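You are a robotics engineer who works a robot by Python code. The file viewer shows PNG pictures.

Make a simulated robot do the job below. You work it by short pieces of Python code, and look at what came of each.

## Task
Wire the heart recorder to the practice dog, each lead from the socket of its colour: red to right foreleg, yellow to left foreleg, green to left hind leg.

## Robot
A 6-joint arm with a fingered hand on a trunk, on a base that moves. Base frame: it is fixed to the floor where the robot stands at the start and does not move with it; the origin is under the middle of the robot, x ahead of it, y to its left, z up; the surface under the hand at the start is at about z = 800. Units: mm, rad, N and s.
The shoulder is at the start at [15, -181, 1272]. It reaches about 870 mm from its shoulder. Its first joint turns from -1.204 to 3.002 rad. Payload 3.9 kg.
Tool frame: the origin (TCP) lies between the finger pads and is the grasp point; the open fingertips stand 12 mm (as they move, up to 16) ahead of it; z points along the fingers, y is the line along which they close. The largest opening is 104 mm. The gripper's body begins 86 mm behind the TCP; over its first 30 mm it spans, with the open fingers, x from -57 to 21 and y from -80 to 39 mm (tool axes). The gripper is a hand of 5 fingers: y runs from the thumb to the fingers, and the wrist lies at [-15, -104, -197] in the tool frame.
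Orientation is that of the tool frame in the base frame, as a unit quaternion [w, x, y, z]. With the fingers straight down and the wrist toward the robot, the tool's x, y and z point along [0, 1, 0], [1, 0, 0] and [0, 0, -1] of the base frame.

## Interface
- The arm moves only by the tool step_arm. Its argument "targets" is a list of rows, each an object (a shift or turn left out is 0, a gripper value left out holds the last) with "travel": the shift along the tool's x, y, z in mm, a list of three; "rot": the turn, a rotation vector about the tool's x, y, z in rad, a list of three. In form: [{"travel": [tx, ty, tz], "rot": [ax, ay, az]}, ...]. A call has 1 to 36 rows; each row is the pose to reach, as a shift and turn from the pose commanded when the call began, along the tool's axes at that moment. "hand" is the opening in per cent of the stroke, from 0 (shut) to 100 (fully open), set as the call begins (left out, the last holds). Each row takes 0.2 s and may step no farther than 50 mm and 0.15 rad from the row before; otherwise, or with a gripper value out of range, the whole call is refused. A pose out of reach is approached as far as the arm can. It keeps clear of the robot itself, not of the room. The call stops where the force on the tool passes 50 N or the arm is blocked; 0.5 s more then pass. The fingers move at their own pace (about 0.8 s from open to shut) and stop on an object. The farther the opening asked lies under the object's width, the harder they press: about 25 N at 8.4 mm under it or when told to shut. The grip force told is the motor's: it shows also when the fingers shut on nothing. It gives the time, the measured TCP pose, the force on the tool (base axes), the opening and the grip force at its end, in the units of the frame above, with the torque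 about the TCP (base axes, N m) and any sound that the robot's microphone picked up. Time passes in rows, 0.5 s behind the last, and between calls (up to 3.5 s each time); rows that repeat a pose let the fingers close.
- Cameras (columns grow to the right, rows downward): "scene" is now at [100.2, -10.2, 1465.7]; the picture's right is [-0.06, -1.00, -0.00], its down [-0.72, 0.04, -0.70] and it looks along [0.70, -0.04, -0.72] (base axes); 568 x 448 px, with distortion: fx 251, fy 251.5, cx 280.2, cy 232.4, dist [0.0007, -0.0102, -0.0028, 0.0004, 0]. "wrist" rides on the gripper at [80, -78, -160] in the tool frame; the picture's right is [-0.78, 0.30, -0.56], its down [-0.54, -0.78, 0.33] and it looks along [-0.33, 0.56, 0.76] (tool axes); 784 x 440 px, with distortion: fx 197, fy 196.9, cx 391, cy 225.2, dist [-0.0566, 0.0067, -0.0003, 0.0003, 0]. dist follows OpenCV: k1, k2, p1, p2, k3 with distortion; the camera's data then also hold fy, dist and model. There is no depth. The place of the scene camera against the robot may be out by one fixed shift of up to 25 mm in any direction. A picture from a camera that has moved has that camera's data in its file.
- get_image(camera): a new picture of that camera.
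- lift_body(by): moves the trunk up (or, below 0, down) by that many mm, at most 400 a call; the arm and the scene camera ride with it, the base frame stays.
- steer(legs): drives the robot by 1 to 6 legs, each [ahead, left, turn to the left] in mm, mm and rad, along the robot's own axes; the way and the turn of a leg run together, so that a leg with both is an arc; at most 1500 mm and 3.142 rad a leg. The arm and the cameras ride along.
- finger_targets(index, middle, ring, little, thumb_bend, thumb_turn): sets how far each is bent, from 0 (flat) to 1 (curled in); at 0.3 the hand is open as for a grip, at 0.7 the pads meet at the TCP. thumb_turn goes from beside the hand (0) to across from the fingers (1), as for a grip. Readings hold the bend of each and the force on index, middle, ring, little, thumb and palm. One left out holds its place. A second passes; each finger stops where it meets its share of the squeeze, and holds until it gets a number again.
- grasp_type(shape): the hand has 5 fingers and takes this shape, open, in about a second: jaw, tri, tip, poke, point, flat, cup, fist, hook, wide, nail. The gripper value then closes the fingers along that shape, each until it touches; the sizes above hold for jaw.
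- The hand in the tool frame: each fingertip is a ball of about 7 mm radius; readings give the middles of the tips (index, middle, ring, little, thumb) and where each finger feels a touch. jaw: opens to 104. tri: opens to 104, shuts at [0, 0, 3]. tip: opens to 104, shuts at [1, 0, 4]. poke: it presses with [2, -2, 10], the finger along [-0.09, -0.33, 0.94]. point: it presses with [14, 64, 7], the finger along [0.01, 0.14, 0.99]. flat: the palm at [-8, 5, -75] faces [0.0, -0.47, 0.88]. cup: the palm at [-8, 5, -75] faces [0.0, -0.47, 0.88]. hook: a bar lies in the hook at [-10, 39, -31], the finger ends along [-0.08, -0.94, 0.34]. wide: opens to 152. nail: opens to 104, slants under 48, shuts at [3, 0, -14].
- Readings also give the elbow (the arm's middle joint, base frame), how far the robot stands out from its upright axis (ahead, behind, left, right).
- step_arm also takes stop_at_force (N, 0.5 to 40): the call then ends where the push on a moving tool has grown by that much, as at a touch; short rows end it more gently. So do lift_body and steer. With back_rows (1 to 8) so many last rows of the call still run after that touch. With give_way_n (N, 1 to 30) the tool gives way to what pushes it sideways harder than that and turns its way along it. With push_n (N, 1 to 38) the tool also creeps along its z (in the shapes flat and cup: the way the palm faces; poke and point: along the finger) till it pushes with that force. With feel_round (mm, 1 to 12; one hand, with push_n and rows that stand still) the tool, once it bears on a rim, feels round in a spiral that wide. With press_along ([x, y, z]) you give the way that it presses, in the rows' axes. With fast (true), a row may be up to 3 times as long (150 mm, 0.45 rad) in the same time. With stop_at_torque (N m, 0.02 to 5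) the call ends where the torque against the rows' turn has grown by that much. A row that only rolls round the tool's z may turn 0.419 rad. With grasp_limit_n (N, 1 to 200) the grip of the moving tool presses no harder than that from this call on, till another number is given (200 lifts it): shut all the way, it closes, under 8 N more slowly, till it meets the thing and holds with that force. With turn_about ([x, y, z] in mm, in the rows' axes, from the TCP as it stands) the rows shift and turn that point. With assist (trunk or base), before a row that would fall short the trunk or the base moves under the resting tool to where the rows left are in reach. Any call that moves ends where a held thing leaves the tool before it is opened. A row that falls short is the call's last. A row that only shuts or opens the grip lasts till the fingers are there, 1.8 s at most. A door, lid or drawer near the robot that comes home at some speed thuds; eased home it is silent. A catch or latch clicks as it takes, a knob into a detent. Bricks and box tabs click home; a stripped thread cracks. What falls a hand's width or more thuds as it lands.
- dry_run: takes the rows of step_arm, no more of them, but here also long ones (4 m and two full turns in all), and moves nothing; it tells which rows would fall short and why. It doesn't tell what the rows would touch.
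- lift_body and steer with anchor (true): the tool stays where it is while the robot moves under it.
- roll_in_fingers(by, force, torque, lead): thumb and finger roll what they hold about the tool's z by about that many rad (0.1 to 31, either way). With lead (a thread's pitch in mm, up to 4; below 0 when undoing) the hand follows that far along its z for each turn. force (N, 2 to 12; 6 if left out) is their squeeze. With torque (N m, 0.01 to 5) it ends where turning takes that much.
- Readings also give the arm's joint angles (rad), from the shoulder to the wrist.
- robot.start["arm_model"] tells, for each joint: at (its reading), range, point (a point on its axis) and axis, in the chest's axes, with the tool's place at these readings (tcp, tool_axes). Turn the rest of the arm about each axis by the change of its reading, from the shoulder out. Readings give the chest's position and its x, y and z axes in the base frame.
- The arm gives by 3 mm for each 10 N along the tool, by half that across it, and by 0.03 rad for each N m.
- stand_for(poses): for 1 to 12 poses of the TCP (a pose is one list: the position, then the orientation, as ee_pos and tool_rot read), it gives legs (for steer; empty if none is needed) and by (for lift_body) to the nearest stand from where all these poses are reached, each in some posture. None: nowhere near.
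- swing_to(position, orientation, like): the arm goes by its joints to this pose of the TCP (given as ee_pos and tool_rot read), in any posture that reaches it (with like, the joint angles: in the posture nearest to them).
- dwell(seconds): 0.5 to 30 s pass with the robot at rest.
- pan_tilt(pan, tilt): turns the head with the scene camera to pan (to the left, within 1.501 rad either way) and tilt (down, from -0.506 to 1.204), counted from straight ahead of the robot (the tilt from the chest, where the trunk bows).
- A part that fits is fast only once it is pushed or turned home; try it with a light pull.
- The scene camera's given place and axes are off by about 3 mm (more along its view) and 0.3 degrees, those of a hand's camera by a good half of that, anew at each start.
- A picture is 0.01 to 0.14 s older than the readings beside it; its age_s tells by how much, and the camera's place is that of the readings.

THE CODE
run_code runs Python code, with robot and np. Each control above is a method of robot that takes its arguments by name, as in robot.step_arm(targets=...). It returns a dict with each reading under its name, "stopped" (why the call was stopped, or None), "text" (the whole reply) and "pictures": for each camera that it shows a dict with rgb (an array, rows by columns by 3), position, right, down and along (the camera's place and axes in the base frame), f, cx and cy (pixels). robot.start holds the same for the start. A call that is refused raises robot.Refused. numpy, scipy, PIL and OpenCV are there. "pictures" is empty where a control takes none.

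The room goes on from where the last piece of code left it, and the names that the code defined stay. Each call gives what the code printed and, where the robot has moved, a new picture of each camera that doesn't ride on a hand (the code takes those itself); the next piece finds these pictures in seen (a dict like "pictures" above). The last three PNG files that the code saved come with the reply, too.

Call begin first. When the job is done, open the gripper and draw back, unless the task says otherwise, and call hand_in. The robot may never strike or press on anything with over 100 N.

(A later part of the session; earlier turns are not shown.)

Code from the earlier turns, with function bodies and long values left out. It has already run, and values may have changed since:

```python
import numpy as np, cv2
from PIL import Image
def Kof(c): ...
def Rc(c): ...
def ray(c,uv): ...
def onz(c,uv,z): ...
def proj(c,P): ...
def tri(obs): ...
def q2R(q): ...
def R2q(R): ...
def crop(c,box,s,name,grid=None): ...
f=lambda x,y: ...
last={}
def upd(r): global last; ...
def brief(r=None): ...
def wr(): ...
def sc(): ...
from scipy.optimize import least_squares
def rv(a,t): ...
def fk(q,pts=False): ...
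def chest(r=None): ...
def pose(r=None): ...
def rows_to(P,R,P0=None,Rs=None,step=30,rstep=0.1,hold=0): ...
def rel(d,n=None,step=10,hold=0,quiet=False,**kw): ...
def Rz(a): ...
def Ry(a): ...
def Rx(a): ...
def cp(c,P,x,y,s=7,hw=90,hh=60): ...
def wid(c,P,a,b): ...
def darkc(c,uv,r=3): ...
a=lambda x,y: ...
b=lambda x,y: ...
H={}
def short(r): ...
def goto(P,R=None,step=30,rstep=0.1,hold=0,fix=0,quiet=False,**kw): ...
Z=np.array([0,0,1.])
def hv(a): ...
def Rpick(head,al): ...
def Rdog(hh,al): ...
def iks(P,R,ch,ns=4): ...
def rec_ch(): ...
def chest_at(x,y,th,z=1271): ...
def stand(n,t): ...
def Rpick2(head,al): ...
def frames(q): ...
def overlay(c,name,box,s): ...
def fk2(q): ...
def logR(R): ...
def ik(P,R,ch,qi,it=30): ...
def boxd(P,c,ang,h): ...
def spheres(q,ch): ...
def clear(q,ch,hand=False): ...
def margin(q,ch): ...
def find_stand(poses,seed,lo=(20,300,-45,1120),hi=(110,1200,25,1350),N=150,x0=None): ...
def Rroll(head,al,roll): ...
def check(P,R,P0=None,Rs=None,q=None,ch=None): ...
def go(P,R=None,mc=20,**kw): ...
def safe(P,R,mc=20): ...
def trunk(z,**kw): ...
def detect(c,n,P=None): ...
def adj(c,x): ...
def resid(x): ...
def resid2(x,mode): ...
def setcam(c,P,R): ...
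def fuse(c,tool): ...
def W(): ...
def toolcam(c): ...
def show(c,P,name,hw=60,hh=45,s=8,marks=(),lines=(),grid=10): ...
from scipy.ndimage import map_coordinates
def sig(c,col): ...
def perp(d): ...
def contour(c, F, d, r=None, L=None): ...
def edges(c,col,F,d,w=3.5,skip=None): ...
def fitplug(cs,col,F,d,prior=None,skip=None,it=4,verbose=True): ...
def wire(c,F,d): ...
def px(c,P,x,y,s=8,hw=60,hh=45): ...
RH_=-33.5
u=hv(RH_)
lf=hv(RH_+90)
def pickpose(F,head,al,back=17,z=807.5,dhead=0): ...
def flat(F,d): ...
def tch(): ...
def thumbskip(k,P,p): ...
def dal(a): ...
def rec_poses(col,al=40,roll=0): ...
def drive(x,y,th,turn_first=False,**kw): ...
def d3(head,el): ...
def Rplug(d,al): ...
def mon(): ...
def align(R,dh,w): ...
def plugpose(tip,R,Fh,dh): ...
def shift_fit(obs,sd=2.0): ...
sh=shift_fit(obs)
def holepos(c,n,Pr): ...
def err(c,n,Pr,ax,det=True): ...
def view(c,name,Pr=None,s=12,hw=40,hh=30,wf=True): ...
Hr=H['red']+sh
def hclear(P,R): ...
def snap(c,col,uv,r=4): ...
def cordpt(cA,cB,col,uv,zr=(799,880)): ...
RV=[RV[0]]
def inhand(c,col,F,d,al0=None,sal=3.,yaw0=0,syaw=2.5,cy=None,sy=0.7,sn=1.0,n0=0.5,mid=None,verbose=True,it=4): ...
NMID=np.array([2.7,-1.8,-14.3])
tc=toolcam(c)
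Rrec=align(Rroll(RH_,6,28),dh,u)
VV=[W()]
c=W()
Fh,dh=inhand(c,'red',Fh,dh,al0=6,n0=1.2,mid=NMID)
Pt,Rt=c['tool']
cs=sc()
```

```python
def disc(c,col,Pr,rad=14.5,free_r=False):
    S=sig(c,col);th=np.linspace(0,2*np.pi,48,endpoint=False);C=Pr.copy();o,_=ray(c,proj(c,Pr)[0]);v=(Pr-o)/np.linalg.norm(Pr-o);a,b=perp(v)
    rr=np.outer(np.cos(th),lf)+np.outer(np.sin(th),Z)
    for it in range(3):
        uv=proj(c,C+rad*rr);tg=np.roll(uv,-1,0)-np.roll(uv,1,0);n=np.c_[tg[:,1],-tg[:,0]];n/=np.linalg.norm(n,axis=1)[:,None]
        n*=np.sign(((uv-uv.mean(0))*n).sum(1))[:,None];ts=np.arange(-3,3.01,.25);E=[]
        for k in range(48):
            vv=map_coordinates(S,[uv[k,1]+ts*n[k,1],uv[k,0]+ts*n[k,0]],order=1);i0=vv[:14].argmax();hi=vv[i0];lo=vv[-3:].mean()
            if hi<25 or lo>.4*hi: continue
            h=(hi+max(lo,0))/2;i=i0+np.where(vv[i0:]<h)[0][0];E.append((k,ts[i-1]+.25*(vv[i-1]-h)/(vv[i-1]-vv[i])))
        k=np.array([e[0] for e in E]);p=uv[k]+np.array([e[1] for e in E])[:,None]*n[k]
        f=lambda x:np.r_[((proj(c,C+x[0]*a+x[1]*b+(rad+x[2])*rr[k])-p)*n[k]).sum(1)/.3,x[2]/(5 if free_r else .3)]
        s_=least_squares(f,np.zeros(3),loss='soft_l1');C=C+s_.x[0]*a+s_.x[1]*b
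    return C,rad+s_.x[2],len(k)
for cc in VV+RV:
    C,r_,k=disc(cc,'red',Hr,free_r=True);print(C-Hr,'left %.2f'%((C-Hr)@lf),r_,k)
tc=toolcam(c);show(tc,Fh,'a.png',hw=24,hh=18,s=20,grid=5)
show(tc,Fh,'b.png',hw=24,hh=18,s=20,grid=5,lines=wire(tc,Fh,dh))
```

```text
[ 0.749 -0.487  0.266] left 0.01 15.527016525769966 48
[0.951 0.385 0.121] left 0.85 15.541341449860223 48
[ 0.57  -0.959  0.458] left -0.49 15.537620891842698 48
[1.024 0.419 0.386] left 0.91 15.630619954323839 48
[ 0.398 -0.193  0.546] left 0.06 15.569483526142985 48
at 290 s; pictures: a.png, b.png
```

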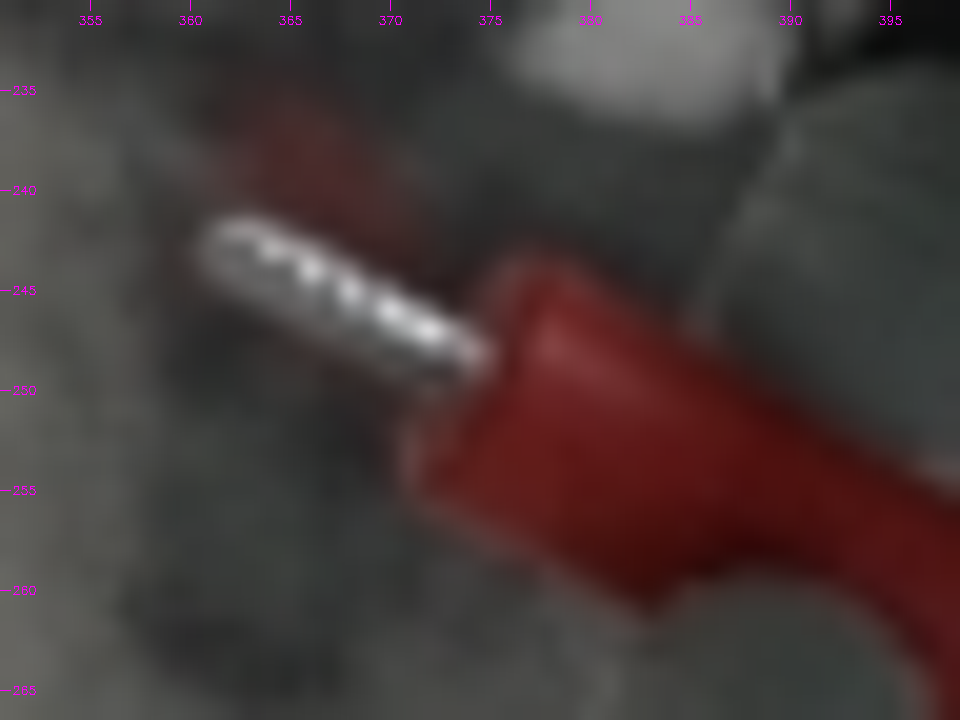

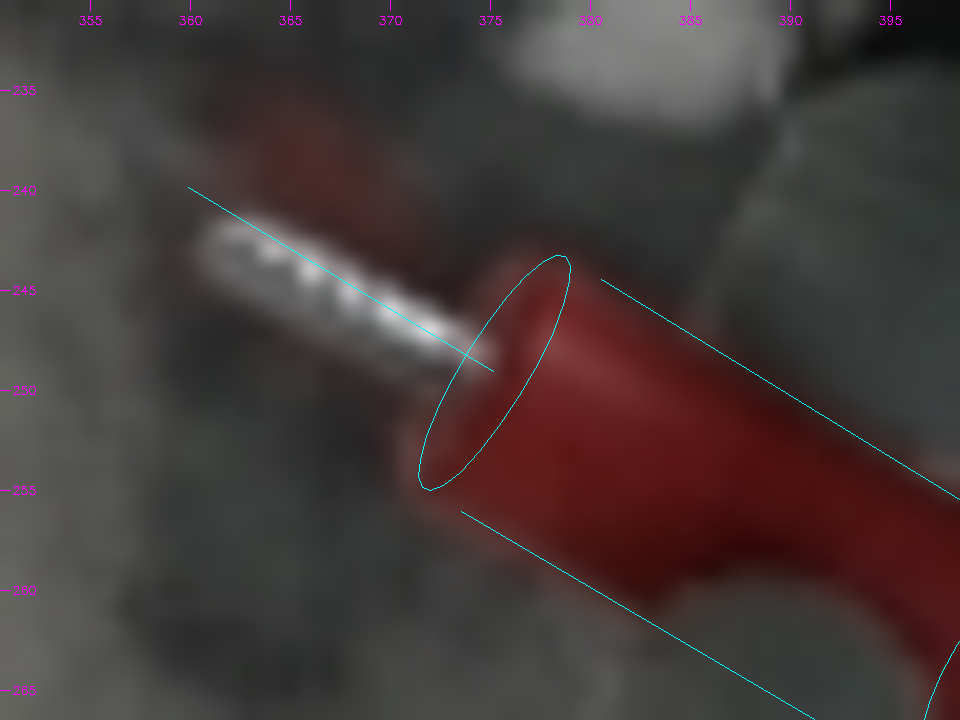

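```python
PIN=14.
def inhand(c,col,F,d,al0=None,sal=3.,yaw0=0,syaw=3,cy=None,sy=0.7,sn=1.0,n0=0.5,mid=None,tip=None,verbose=True,it=4):
    tc=toolcam(c);t=c['tips'];mid=(t[0]+t[4])/2 if mid is None else np.array(mid,float);cy=mid[1] if cy is None else cy
    def pr(F,d):
        Q=F+d*((mid-F)@d);n=np.cross(d,[0,1,0])
        r=[(Q[1]-cy)/sy,((Q-mid)@n-n0)/sn,(np.degrees(d[1])-yaw0)/syaw]
        if al0 is not None: r.append((np.degrees(np.arctan2(d[2],d[0]))-al0)/sal)
        if tip is not None: r+=list((proj(tc,F+(PIN-2)*d)[0]-tip)/0.07)
        return r
    th=t[4];ix=t[0]
    def skip(k,P,p):
        return np.linalg.norm(p-proj(tc,th)[0])<11 or (th[2]>-5 and (np.linalg.norm(p-proj(tc,th+[-2,-6,-10])[0])<13.5 or np.linalg.norm(p-proj(tc,ix)[0])<8.5))
    F,d=fitplug([tc],col,F,d,prior=pr,skip=skip,verbose=False,it=it)
    Q=F+d*((mid-F)@d)
    if verbose: print('inhand F',F,'d',d,'alpha %.1f yaw %.1f'%(np.degrees(np.arctan2(d[2],d[0])),np.degrees(np.arcsin(d[1]))),'back %.1f y %.1f n %.1f'%((F-mid)@d,Q[1],(Q-mid)@np.cross(d,[0,1,0])),'pts',len(edges(tc,col,F,d,skip=skip)))
    return F,d
def plugpose(tip,R,Fh,dh): return tip-R@(Fh+PIN*dh)
tp=np.array(px(tc,Fh,236,255,s=20,hw=24,hh=18))
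Fh,dh=inhand(c,'red',Fh,dh,al0=6,n0=1.2,mid=NMID,tip=tp)
show(tc,Fh,'b.png',hw=24,hh=18,s=20,grid=5,lines=wire(tc,Fh,dh))
Hr=Hr+np.array([0.75,-0.15,0.3])
Rrec=align(Rroll(RH_,6,28),dh,u)
def creep_to(tipT,R,n=3,tol=0.45):
    for i in range(n):
        c=W();Pt,Rt=c['tool'];e=tipT-(Pt+Rt@(Fh+PIN*dh))
        if np.linalg.norm(e)<tol: break
        rel(e*(0.8 if np.linalg.norm(e)<2 else 1),step=5,hold=3,quiet=True,stop_at_force=4)
        if last['stopped']: break
    c=W();Pt,Rt=c['tool'];e=tipT-(Pt+Rt@(Fh+PIN*dh));print('residual',e,'left %.1f up %.1f along %.1f'%(e@lf,e[2],e@u));return c
go(plugpose(Hr-30*u,Rrec,Fh,dh),Rrec,step=10,hold=3,quiet=True,fix=1,mc=12);mon()
c=creep_to(Hr-5*u,Rrec);mon()
P5=c['tool'][0]
r=rel(13*u,step=0.6,stop_at_force=3);mon()
c=W();err(c,'red',Hr,u,det=False);crop(c,(250,150,480,330),4,'w.png',20)
```

```text
inhand F [ 19.206  -2.362 -10.633] d [0.992 0.    0.125] alpha 7.2 yaw 0.0 back 16.8 y -2.4 n 1.6 pts 16
t 292.0 open 5.6 gf 12.0 ff 10.9 10.5 I [4.5, 8.0, -13.4] [3.8, 4.5, -13.6] T [1.8, -13.2, -15.1] [1.7, -7.5, -13.7] 
residual [-0.918 -0.504  0.006] left -0.9 up 0.0 along -0.5
t 296.0 open 5.6 gf 11.9 ff 11.0 10.6 I [4.5, 8.0, -13.4] [4.5, 3.9, -12.9] T [1.8, -13.2, -15.1] [2.5, -8.4, -13.8] 
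t 300.1 stop: stopped in row 18: the force on the tool changed by as much as was asked; the commanded pose now lies on the row's line, as far along as the tool got pos [971.0, 625.8, 829.2] x [ 0.794 -0.598  0.11 ] z [ 0.359  0.315 -0.879] F [-3.0, 2.5, -0.2] T [-0.01, -0.07, 0.01] open 5.5 gf 12.1 ff [11.0, 0.0, 0.0, 0.1, 10.7, 0.1] q [0.976, 0.332, 0.0, 0.78, 0.009, -1.682, 2.012]
    ['touch: [[3.9, 3.4, -12.7], -, -, -, [1.4, -7.8, -13.8]]', "joints allow a turn about the tool's z of: [0.175, -2.967]", "stopped in row 18: the force on the tool changed by as much as was asked; the commanded pose now lies on the row's line, as far along as the tool got"]
t 300.1 open 5.5 gf 12.1 ff 11.0 10.7 I [4.5, 8.0, -13.4] [3.9, 3.4, -12.7] T [0.8, -12.6, -14.6] [1.4, -7.8, -13.8] stopped in row 18: the force on the tool changed by as much as was asked; the commanded pose now lies on the row's line, as far along as the tool got
gap -5.3 lateral [0.075 0.114 0.678] | left 0.1 up 0.7 axis err 0.2 deg
at 300 s; pictures: scene, b.png, w.png
```

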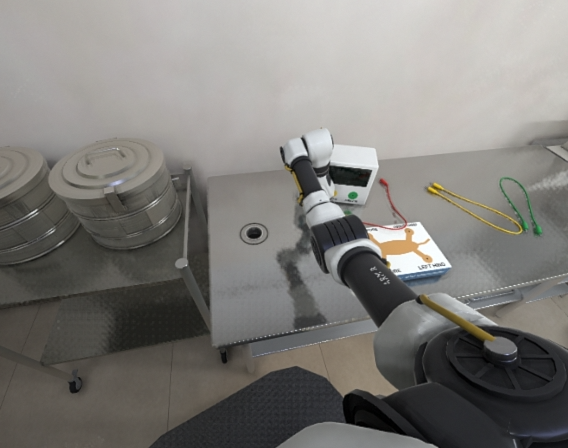

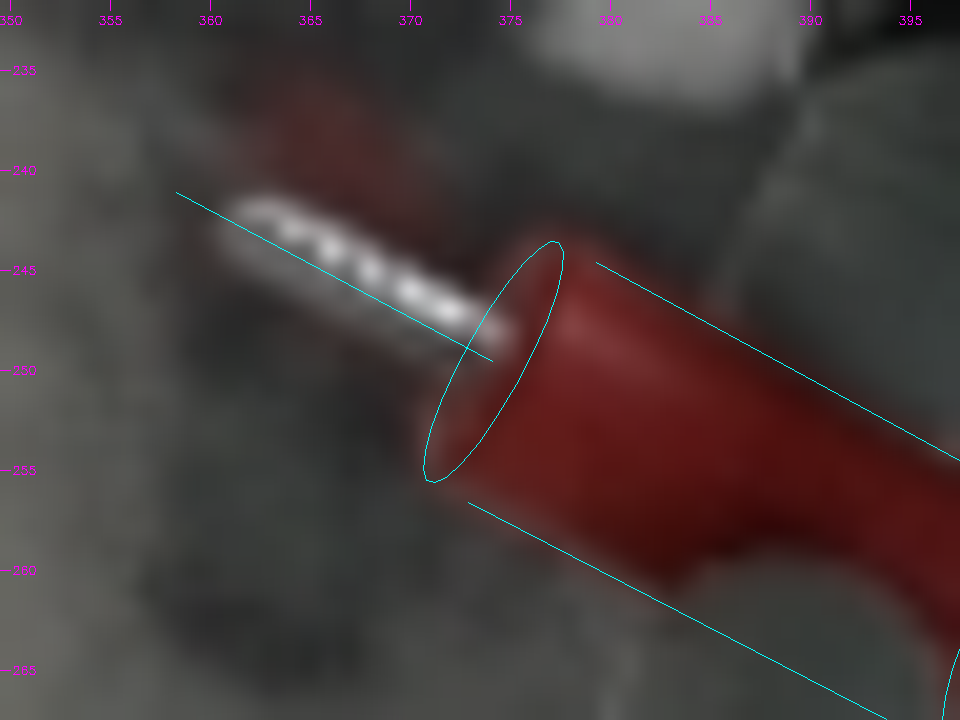

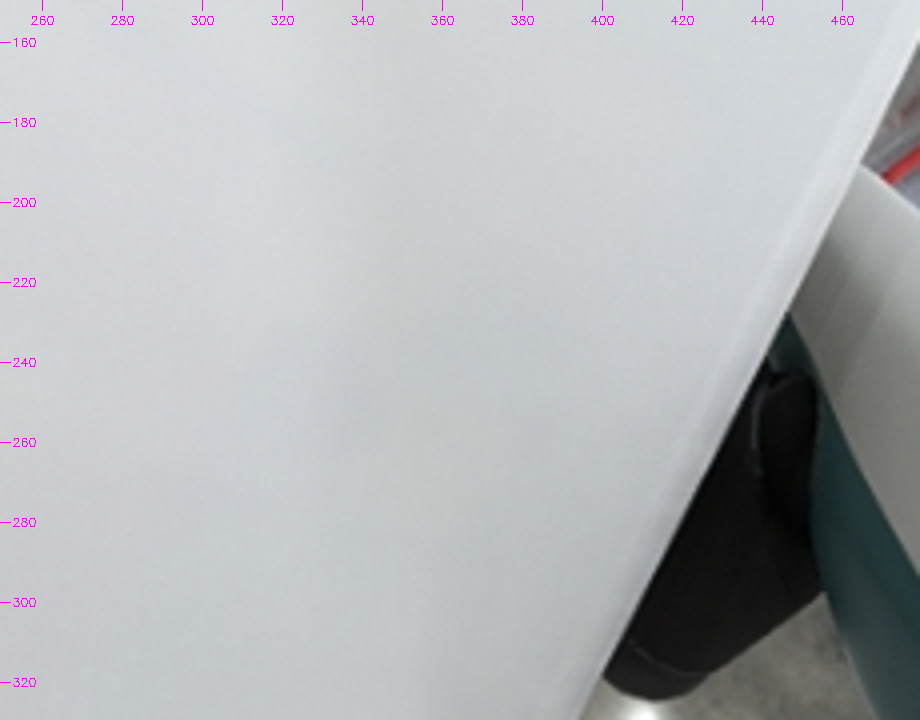

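```python
def depth(Pr,ax):
    Pt,Rt=pose();return ((Pt+Rt@(Fh+PIN*dh))-Pr)@ax
def fmean():
    return np.array(last.get('mean force',last['force']))
def logf(Pr,ax):
    f=fmean();print('depth %.1f Fax %.1f Flat'%(depth(Pr,ax),-f@ax),(f-(f@ax)*ax).round(1),'T',last['wrist_torque'],'ff',last['finger forces'],'gf',last['grasp_force'],'open',last['opening'],last.get('heard',''),(last['stopped'] or '')[:40])
for i in range(5):
    rel(2*u,n=3,hold=3,quiet=True,stop_at_force=6);logf(Hr,u)
    if -fmean()@u>11 or last['opening']<2: break
mon()
```

```text
depth 6.1 Fax 4.3 Flat [-0.1 -0.2 -0.1] T [0.0, -0.02, 0.0] ff [11.1, 0.0, 0.0, 0.1, 10.7, 0.1] gf 12.5 open 5.5  
depth 6.4 Fax 4.1 Flat [-0.1 -0.2 -0.5] T [-0.02, 0.0, -0.15] ff [13.2, 0.0, 0.0, 0.0, 11.3, 0.1] gf 11.7 open 5.5  
depth 6.8 Fax 10.2 Flat [-0.8 -1.3 -0.4] T [-0.03, -0.09, -0.09] ff [13.1, 0.1, 0.1, 0.0, 11.9, 0.0] gf 12.0 open 5.5  
depth 8.3 Fax 14.1 Flat [-0.5 -0.8 -0.2] T [-0.09, -0.06, -0.13] ff [15.4, 0.1, 0.0, 0.0, 14.1, 0.0] gf 11.8 open 5.9  
t 305.9 open 5.9 gf 11.8 ff 15.4 14.1 I [9.1, 8.0, -13.6] [8.6, 2.9, -12.2] T [2.6, -12.7, -15.2] [2.7, -8.0, -14.4]
at 306 s; pictures: scene
```

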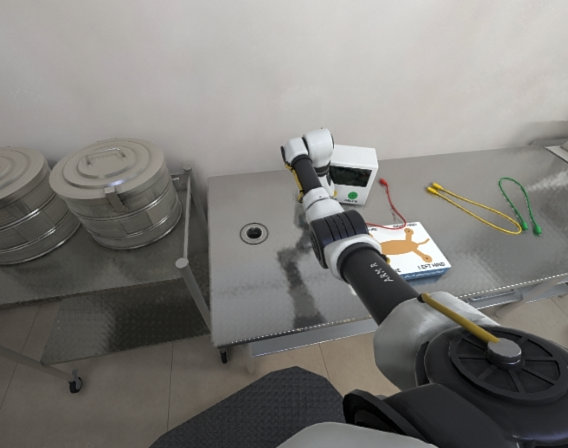

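```python
for i in range(8):
    rel(-1.5*u,n=2,hold=3,quiet=True,stop_at_force=8);logf(Hr,u);print('    ',last['fingertips'][0],last['fingertips'][4],last.get('touch'))
    if fmean()@u>3 or depth(Hr,u)<1 or last['opening']<2: break
```

```text
depth 8.0 Fax 9.3 Flat [-0.4 -0.6 -1. ] T [-0.03, -0.08, -0.12] ff [15.6, 0.0, 0.0, 0.0, 13.5, 0.0] gf 11.9 open 5.9  
     [9.1, 8.0, -13.6] [2.6, -12.7, -15.2] [[9.8, 3.4, -10.8], None, None, None, [2.8, -7.8, -14.1]]
depth 7.6 Fax 7.2 Flat [-0.2 -0.3 -0. ] T [0.01, -0.03, -0.08] ff [15.2, 0.1, 0.0, 0.0, 13.6, 0.0] gf 11.5 open 5.9  
     [9.1, 8.0, -13.6] [2.6, -12.7, -15.2] [[9.9, 3.6, -11.5], None, None, None, [3.1, -7.8, -14.2]]
depth 6.4 Fax 4.3 Flat [ 0.   0.  -1.4] T [0.0, 0.01, -0.03] ff [15.1, 0.0, 0.0, 0.0, 12.3, 0.0] gf 11.5 open 5.9  
     [9.1, 8.0, -13.6] [4.4, -13.1, -15.4] [[10.1, 2.5, -10.9], None, None, None, [4.4, -7.7, -14.5]]
depth 6.2 Fax 1.6 Flat [-0.4 -0.6 -1.6] T [0.0, 0.04, 0.0] ff [15.0, 0.0, 0.1, 0.0, 11.8, 0.2] gf 11.9 open 5.8  
     [9.2, 7.9, -13.2] [4.4, -13.1, -15.4] [[9.6, 3.2, -11.3], None, None, None, [4.6, -7.8, -14.1]]
depth 5.6 Fax -1.8 Flat [-0.4 -0.6 -0.8] T [0.05, 0.04, -0.02] ff [14.0, 0.0, 0.0, 0.0, 11.7, 0.0] gf 11.7 open 5.8  
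     [8.7, 8.9, -12.5] [5.1, -13.6, -15.3] [[10.1, 3.7, -11.7], None, None, None, [5.4, -7.1, -14.0]]
depth 3.5 Fax -2.7 Flat [ 0.1  0.2 -0.9] T [0.05, 0.07, 0.0] ff [14.2, 0.1, 0.1, 0.0, 11.7, 0.1] gf 12.2 open 5.6  
     [8.7, 8.9, -12.5] [6.2, -13.2, -14.6] [[10.4, 3.7, -10.5], None, None, None, [4.8, -7.1, -13.5]]
depth 1.7 Fax -2.6 Flat [-0.1 -0.2 -0.8] T [0.02, 0.04, -0.01] ff [13.1, 0.0, 0.1, 0.0, 11.5, 0.0] gf 11.2 open 5.6  
     [8.8, 8.1, -13.8] [5.7, -12.7, -15.7] [[10.5, 4.4, -11.6], None, None, None, [6.1, -8.5, -14.2]]
depth 0.7 Fax -1.6 Flat [-0.1 -0.2 -1.5] T [0.02, 0.04, 0.02] ff [13.9, 0.1, 0.0, 0.1, 11.6, 0.0] gf 12.0 open 5.6  
     [8.8, 8.1, -13.8] [5.7, -12.7, -15.7] [[9.3, 4.0, -11.3], None, None, None, [5.2, -7.9, -13.9]]
at 316 s; pictures: scene
```

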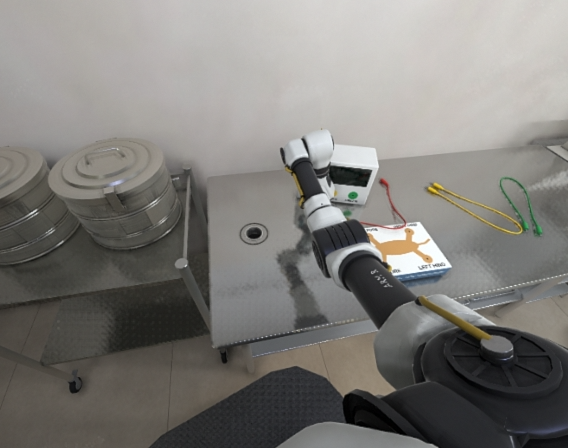

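```python
for i in range(14):
    rel(1.5*u,n=2,hold=3,quiet=True,stop_at_force=8);logf(Hr,u);print('    ',last['fingertips'][0],last['fingertips'][4])
    if -fmean()@u>12 or last['opening']<2: break
print(last['text'])
```

```text
depth 0.2 Fax 2.8 Flat [-0.1 -0.2 -1.5] T [0.01, 0.01, -0.01] ff [13.5, 0.0, 0.0, 0.0, 11.5, 0.0] gf 12.1 open 5.6  
     [8.8, 8.1, -13.8] [5.7, -12.7, -15.7]
depth 2.1 Fax 3.4 Flat [-0.1 -0.2 -1.4] T [-0.01, 0.0, -0.03] ff [13.6, 0.0, 0.0, 0.0, 11.6, 0.0] gf 11.8 open 5.6  
     [9.1, 7.4, -13.7] [5.7, -12.7, -15.7]
depth 5.0 Fax 2.7 Flat [-0.1 -0.2 -1.1] T [-0.01, -0.04, 0.01] ff [13.7, 0.0, 0.1, 0.1, 11.7, 0.1] gf 12.2 open 5.6  
     [9.1, 7.4, -13.7] [5.7, -12.7, -15.7]
depth 5.6 Fax 4.9 Flat [ 0.   0.1 -1.2] T [-0.02, -0.04, -0.03] ff [13.9, 0.0, 0.1, 0.1, 12.1, 0.0] gf 12.0 open 5.6  
     [9.1, 7.4, -13.7] [5.7, -12.7, -15.7]
depth 6.2 Fax 7.0 Flat [-0.2 -0.2 -1. ] T [0.02, -0.02, -0.07] ff [13.8, 0.1, 0.0, 0.0, 12.5, 0.1] gf 12.3 open 5.9  
     [9.1, 7.4, -13.7] [3.6, -12.5, -14.9]
depth 6.3 Fax 9.8 Flat [-0.2 -0.3 -0.3] T [-0.06, -0.07, -0.07] ff [14.3, 0.0, 0.0, 0.0, 13.4, 0.0] gf 11.9 open 6.0  
     [9.1, 7.4, -13.7] [3.6, -12.5, -14.9]
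depth 6.6 Fax 11.1 Flat [-0.6 -0.9 -0.5] T [-0.07, -0.08, -0.08] ff [14.9, 0.1, 0.0, 0.0, 13.4, 0.1] gf 11.6 open 6.0  
     [9.1, 7.4, -13.7] [3.6, -12.5, -14.9]
depth 7.9 Fax 13.8 Flat [-0.1 -0.1 -0.6] T [-0.08, -0.08, -0.1] ff [15.1, 0.0, 0.0, 0.0, 14.2, 0.0] gf 11.9 open 6.2  
     [9.1, 7.4, -13.7] [3.0, -13.3, -15.3]
t: 325.1
ee_pos: [972.5, 623.4, 829.1]
tool_rot: [-0.215, 0.922, -0.295, 0.127]
force: [-11.5, 8.1, -0.8]
mean force: [-11.57, 7.47, -0.55]
wrist_torque: [-0.08, -0.08, -0.1]
opening: 6.2
grasp_force: 11.9
shape: nail
bend: [0.75, 1.0, 1.0, 1.0, 0.5, 1.0]
finger forces: [15.1, 0.0, 0.0, 0.0, 14.2, 0.0]
fingertips: [[9.1, 7.4, -13.7], [-7.6, -3.0, -59.2], [-26.3, -4.8, -65.2], [-36.8, -6.6, -70.3], [3.0, -13.3, -15.3]]
touch: [[9.0, 3.2, -12.6], -, -, -, [3.6, -8.5, -14.6]]
joint angles: [1.004, 0.333, 0.0, 0.721, 0.01, -1.649, 2.007]
elbow: [657.5, 769.6, 1035.8]
joints allow a turn about the tool's z of: [0.175, -2.793]
trunk travel left (down, up): [-301.0, 156.0]
robot x, y, heading: [348.2, 1046.3, 0.051]
stands out: [631.0, 297.0, 284.0, 521.0]
chest position: [333.0, 1045.5, 1196.8]
chest axes: [[0.9966, 0.0491, -0.0655], [-0.049, 0.9988, 0.0018], [0.0655, 0.0014, 0.9979]]
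head pan, tilt: [-0.501, 0.798]
at 325 s; pictures: scene
```

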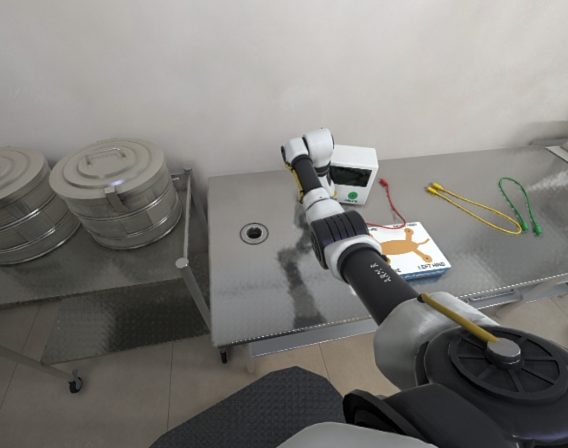

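```python
rel(-3*u,n=3,hold=3,quiet=True);logf(Hr,u)
upd(robot.step_arm(targets=[{}]*6,hand=26));brief()
R_=pose()[1]
rel(-R_[:,2]*18-6*u,step=4,stop_at_force=4)
go(pose()[0]-70*u+15*Z,step=15,mc=5,quiet=True)
go(Hr-75*u+30*Z+10*lf,Rroll(RH_,25,0),hold=3,quiet=True)
c=W();Fi=Hr
show(c,Hr-10*u,'w.png',hw=50,hh=40,s=10)
show(c,Hr-10*u,'v0.png',hw=50,hh=40,s=10,lines=wire(c,Hr,u)[:4])
crop(c,(0,0,784,440),2,'v1.png')
```

```text
depth 7.5 Fax 7.8 Flat [0.  0.  0.3] T [-0.09, -0.02, -0.09] ff [15.1, 0.0, 0.0, 0.0, 13.7, 0.0] gf 11.9 open 6.2  
t 328.8 stop: None pos [972.8, 623.1, 828.9] x [ 0.795 -0.596  0.112] z [ 0.364  0.321 -0.874] F [-0.6, 0.0, -0.1] T [-0.02, 0.0, -0.02] open 27.1 gf 0.0 ff [0.0, 0.0, 0.0, 0.1, 0.0, 0.0] q [0.986, 0.335, 0.0, 0.757, 0.014, -1.663, 2.009]
    ['mean force: [-0.87, 0.73, 0.31]', "joints allow a turn about the tool's z of: [0.175, -2.967]"]
t 330.3 stop: None pos [963.3, 621.0, 847.1] x [ 0.795 -0.596  0.112] z [ 0.364  0.321 -0.874] F [-0.3, -0.2, 0.3] T [-0.01, 0.0, 0.0] open 27.1 gf 0.1 ff [0.1, 0.0, 0.0, 0.0, 0.1, 0.0] q [0.946, 0.354, 0.0, 0.883, 0.038, -1.752, 2.009]
    ["joints allow a turn about the tool's z of: [0.349, -2.967]"]
at 334 s; pictures: scene, w.png, v0.png, v1.png
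```

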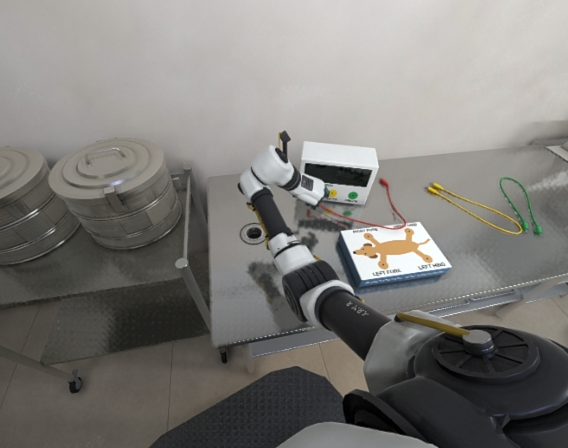

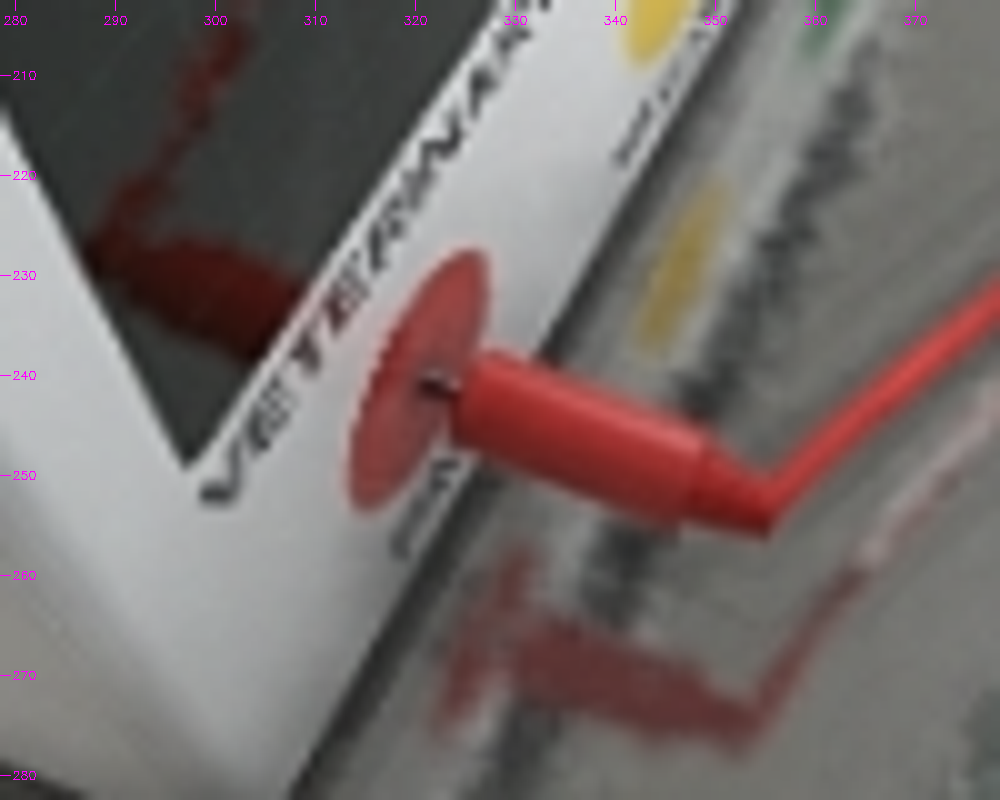

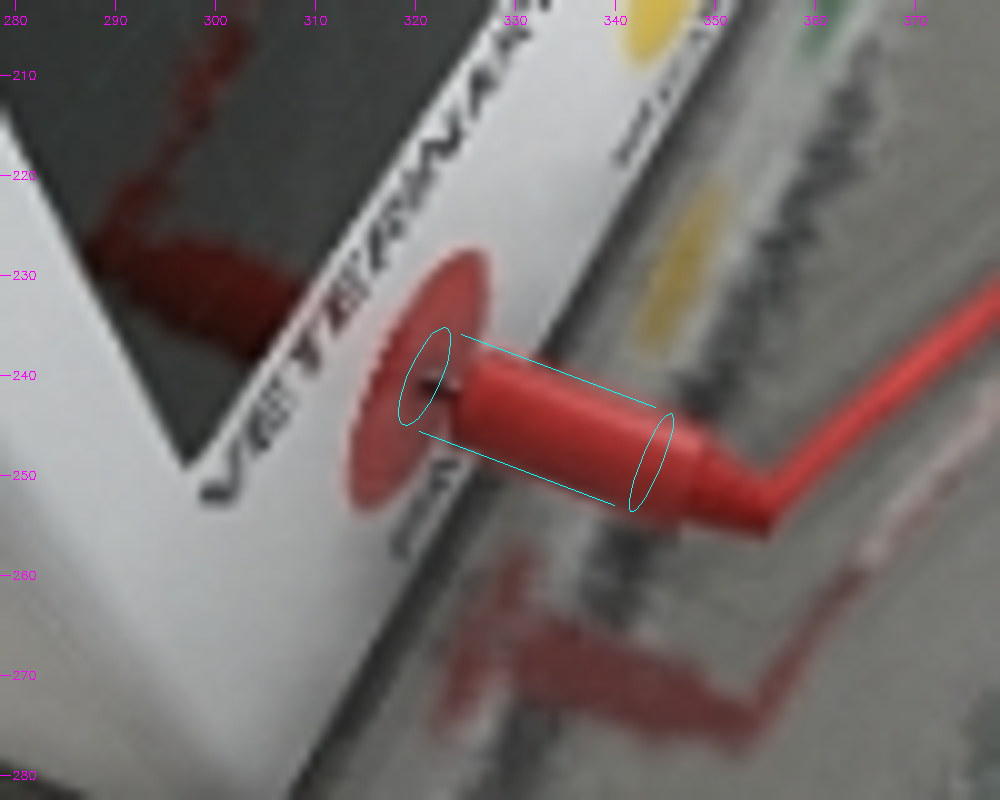

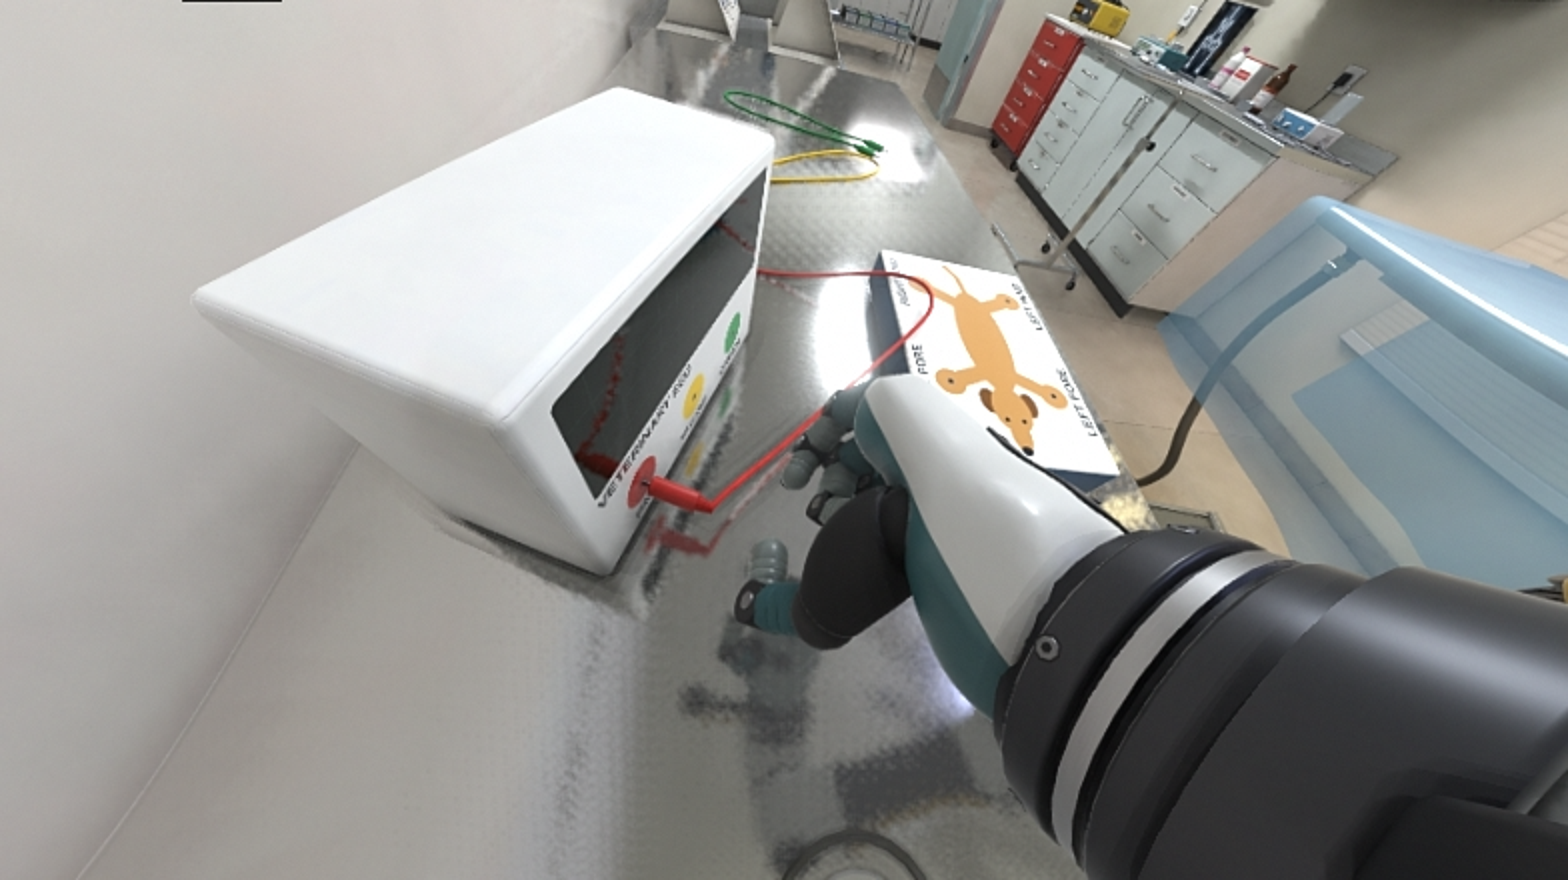

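```python
F,d=fitplug([c],'red',Hr-6*u,u,prior=lambda F,d:list((d-u)/0.02)+[(F[2]-Hr[2])/0.5]);print('gap',(Hr-F)@u,(F-Hr)@lf)
upd(robot.grasp_type(shape='tip'));upd(robot.step_arm(targets=[{}]*5,hand=28))
R=Rroll(RH_,35,10);TM=np.array([0.6,-0.6,3.2]);nn=np.cross(dal(35),[0,1,0])
C=Hr-(6+18)*u;P=C-R@(TM-1.5*nn)
go(P+28*Z-12*u,R,quiet=True);go(P,R,step=4,hold=2,fix=2,stop_at_force=3,quiet=True)
c=W();show(c,Hr-15*u,'v0.png',hw=50,hh=40,s=10,lines=wire(c,F,d)[:4])
upd(robot.step_arm(targets=[{}]*8,hand=0,grasp_limit_n=15));mon();brief()
c=W();show(c,Hr-15*u,'v1.png',hw=50,hh=40,s=10)
```

```text
fit F [978.743 614.664 843.046] d [ 0.834 -0.552  0.   ] head -33.5 elev 0.0 n [18] rms 0.61 bias -0.34
gap 13.79541064455105 0.07110081386611879
t 345.2 open 7.5 gf 9.5 ff 8.5 8.3 I [1.1, 9.6, 3.8] [2.0, 4.5, 3.1] T [0.5, -12.6, 2.5] [0.8, -6.8, 1.7] 
t 345.2 stop: None pos [968.6, 621.8, 842.3] x [ 0.629 -0.537  0.563] z [ 0.553 -0.2   -0.809] F [0.4, 0.2, 0.3] T [0.05, 0.0, 0.01] open 7.5 gf 9.5 ff [8.5, 0.0, 0.1, 0.1, 8.3, 0.1] q [0.731, 0.18, 0.0, 1.051, -0.564, -1.545, 2.323]
    ['mean force: [-0.02, -0.27, 0.09]', 'touch: [[2.0, 4.5, 3.1], -, -, -, [0.8, -6.8, 1.7]]', "joints allow a turn about the tool's z of: [0.873, -4.887]"]
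at 345 s; pictures: scene, v0.png, v1.png
```

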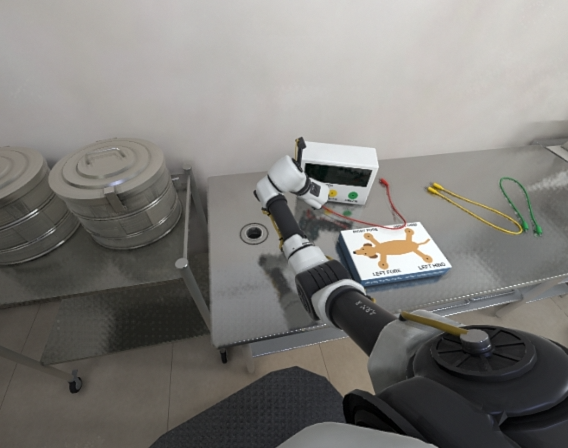

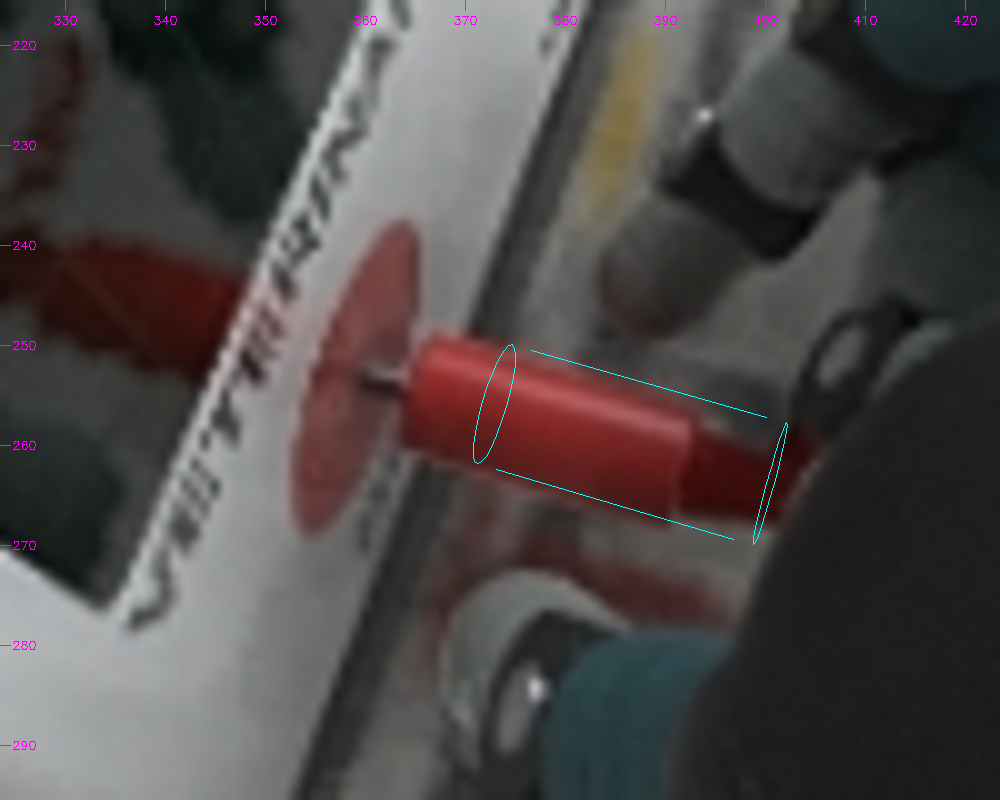

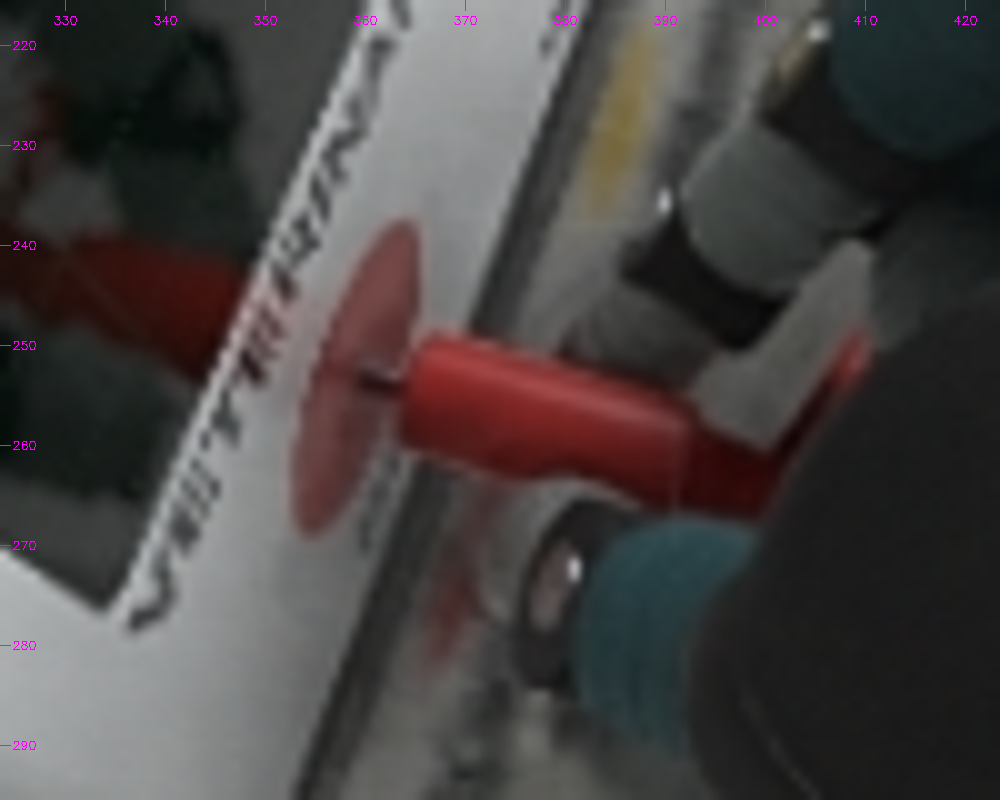

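```python
upd(robot.step_arm(targets=[{}]*6,hand=0,grasp_limit_n=22));mon()
Fh=pose()[1].T@(Hr-6.3*u-pose()[0]);dh=pose()[1].T@u
tiles=[]
def tile(c,P,hw=30,hh=24,s=7):
    uu=np.round(proj(c,P)[0]).astype(int);return np.array(Image.fromarray(c['rgb']).crop((uu[0]-hw,uu[1]-hh,uu[0]+hw,uu[1]+hh)).resize((2*hw*s,2*hh*s),Image.BICUBIC))
def mosaic(tiles,name,nc=4):
    t=list(tiles)+[np.zeros_like(tiles[0])]*(-len(tiles)%nc);Image.fromarray(np.vstack([np.hstack(t[i:i+nc]) for i in range(0,len(t),nc)])).save(name)
for i in range(8):
    rel(2*u,n=3,hold=3,quiet=True,stop_at_force=8);logf(Hr,u);print('    ',last['fingertips'][0],last['fingertips'][4])
    tiles.append(tile(toolcam(W()),Fh))
    if -fmean()@u>14 or last['opening']<2: break
mosaic(tiles,'a.png')
```

```text
t 346.5 open 6.4 gf 9.2 ff 8.7 8.4 I [1.1, 9.6, 3.8] [2.2, 4.9, 2.2] T [0.5, -12.6, 2.5] [0.4, -5.9, 0.4] 
depth 9.3 Fax 3.7 Flat [-0.1 -0.2  0.2] T [0.03, 0.01, -0.08] ff [19.6, 0.0, 0.1, 0.0, 19.3, 0.0] gf 22.4 open 6.2  
     [1.8, 8.6, 3.7] [0.3, -10.2, 2.0]
depth 9.8 Fax 5.8 Flat [-0.1 -0.1 -0.1] T [0.0, -0.01, -0.03] ff [19.3, 0.0, 0.1, 0.1, 18.9, 0.0] gf 22.1 open 6.0  
     [1.1, 7.5, 3.5] [-1.4, -9.5, 3.2]
depth 10.8 Fax 9.3 Flat [-0.  -0.1 -0.1] T [0.04, 0.0, 0.0] ff [19.4, 0.0, 0.0, 0.0, 18.6, 0.1] gf 22.1 open 6.1  
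     [1.1, 7.5, 3.5] [-1.4, -9.5, 3.2]
depth 12.0 Fax 12.0 Flat [-0.3 -0.4  0.1] T [-0.02, 0.0, -0.03] ff [19.5, 0.1, 0.0, 0.0, 18.7, 0.1] gf 21.6 open 6.1  
     [1.3, 8.7, 4.6] [0.0, -10.1, 2.0]
depth 16.3 Fax 9.8 Flat [0.1 0.2 0.1] T [-0.01, 0.01, -0.02] ff [19.1, 0.0, 0.0, 0.0, 18.9, 0.0] gf 22.5 open 6.1 snap 
     [0.8, 7.9, 4.4] [0.0, -10.1, 2.0]
depth 16.6 Fax 11.7 Flat [0.6 1.  0. ] T [-0.01, -0.02, -0.01] ff [18.0, 0.0, 0.0, 0.1, 19.5, 0.0] gf 21.8 open 6.1  
     [0.7, 8.1, 3.0] [0.0, -10.1, 2.0]
depth 16.9 Fax 14.0 Flat [ 0.6  1.  -0.2] T [0.01, 0.0, 0.0] ff [18.2, 0.1, 0.0, 0.0, 19.6, 0.0] gf 22.0 open 6.1  
     [0.7, 8.1, 3.0] [0.0, -10.1, 2.0]
at 357 s; pictures: scene, a.png
```

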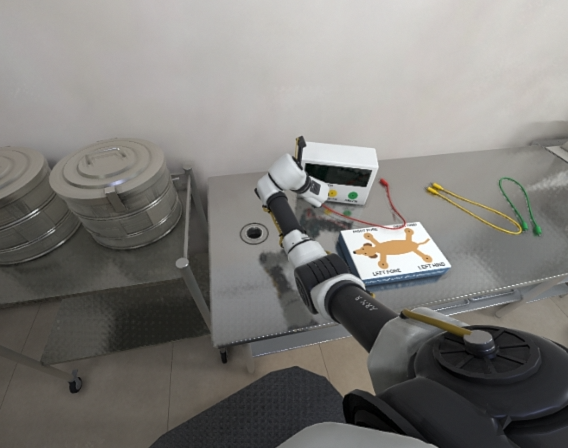

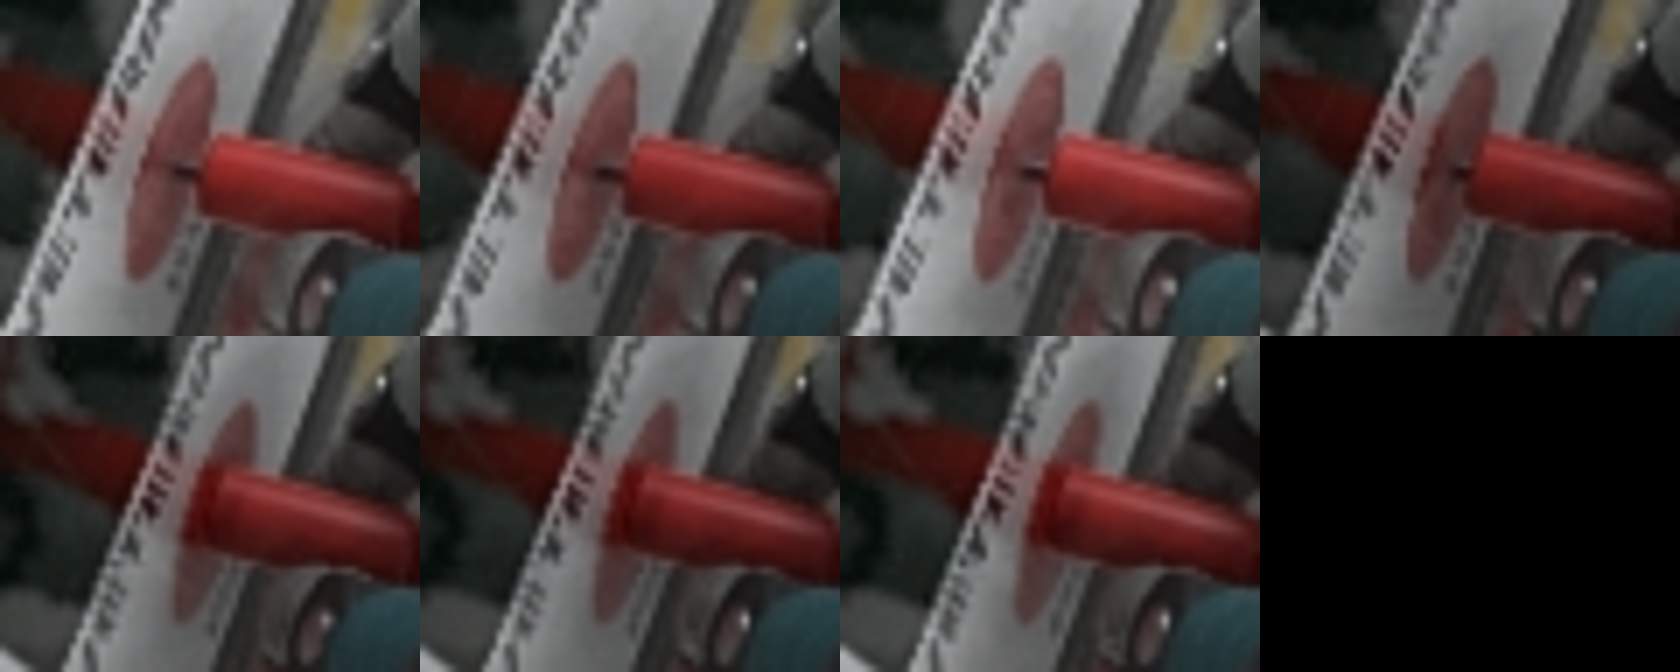

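```python
for i in range(10):
    rel(-1.5*u,n=2,hold=2,quiet=True,stop_at_force=6);logf(Hr,u)
    if fmean()@u>3.2: break
tiles=[tile(toolcam(W()),Fh)]
rel(1.5*u,n=2,hold=2,quiet=True);logf(Hr,u)
upd(robot.step_arm(targets=[{}]*6,hand=30))
tiles.append(tile(toolcam(W()),Fh))
rel(-5*u+28*Z,step=5,stop_at_force=4,quiet=True)
go(Hr-90*u+60*Z,Rroll(RH_,25,5),hold=2,quiet=True)
c=W();tiles.append(tile(c,Hr));mosaic(tiles,'a.png',3)
print([(n,(disc(c,n,H[n]+sh,15.5)[0]-H[n]).round(1)) for n in('yellow','green')])
go([820,520,960],Rpick(10,30),quiet=True)
```

```text
depth 16.9 Fax 13.6 Flat [1.  1.5 0.4] T [-0.01, 0.02, -0.02] ff [18.1, 0.1, 0.1, 0.0, 19.6, 0.0] gf 22.6 open 6.1  
depth 16.7 Fax 11.5 Flat [1.2 1.7 0.4] T [0.01, 0.0, 0.0] ff [18.0, 0.0, 0.0, 0.0, 19.8, 0.1] gf 22.9 open 6.1  
depth 15.5 Fax 8.5 Flat [1.  1.5 0.2] T [-0.02, 0.0, 0.0] ff [17.5, 0.0, 0.0, 0.1, 19.6, 0.0] gf 21.6 open 6.1  
depth 14.3 Fax 4.1 Flat [ 1.1  1.6 -0.2] T [-0.03, 0.03, 0.02] ff [17.5, 0.0, 0.1, 0.0, 18.9, 0.1] gf 22.1 open 6.1  
depth 13.7 Fax 0.9 Flat [1.3 2.  0.4] T [-0.01, 0.0, 0.04] ff [16.9, 0.1, 0.0, 0.0, 19.1, 0.1] gf 22.8 open 6.1  
depth 13.0 Fax -0.1 Flat [ 1.3  2.  -0. ] T [0.03, 0.04, 0.04] ff [13.3, 0.1, 0.0, 0.0, 14.9, 0.1] gf 9.3 open 5.7  
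depth 13.1 Fax -2.8 Flat [1.  1.5 0.1] T [0.01, 0.03, 0.0] ff [17.3, 0.0, 0.0, 0.0, 17.9, 0.0] gf 22.2 open 5.8  
depth 12.6 Fax -6.3 Flat [1.4 2.2 0. ] T [0.0, 0.03, 0.03] ff [16.9, 0.0, 0.0, 0.0, 18.0, 0.0] gf 21.7 open 5.3  
depth 13.0 Fax -3.0 Flat [ 1.1  1.7 -0.1] T [0.0, 0.01, 0.02] ff [17.2, 0.0, 0.1, 0.1, 17.9, 0.0] gf 21.5 open 5.3  
[('yellow', array([ 1.8,  0.9, -0.2])), ('green', array([ 1.5,  0.8, -0.1]))]
Traceback (most recent call last):
  File "code63", line 13, in <module>
    go([820,520,960],Rpick(10,30),quiet=True)
    ~~^^^^^^^^^^^^^^^^^^^^^^^^^^^^^^^^^^^^^^^
  File "code16", line 23, in go
    if not ok: raise RuntimeError(t)
               ^^^^^^^^^^^^^^^^^^^^^
RuntimeError: model (74, 'table', 2) e=0.263 dq=0.46 q=[ 0.09  1.01  0.    2.    0.39 -1.57  1.9 ]
at 371 s; pictures: scene, a.png
```

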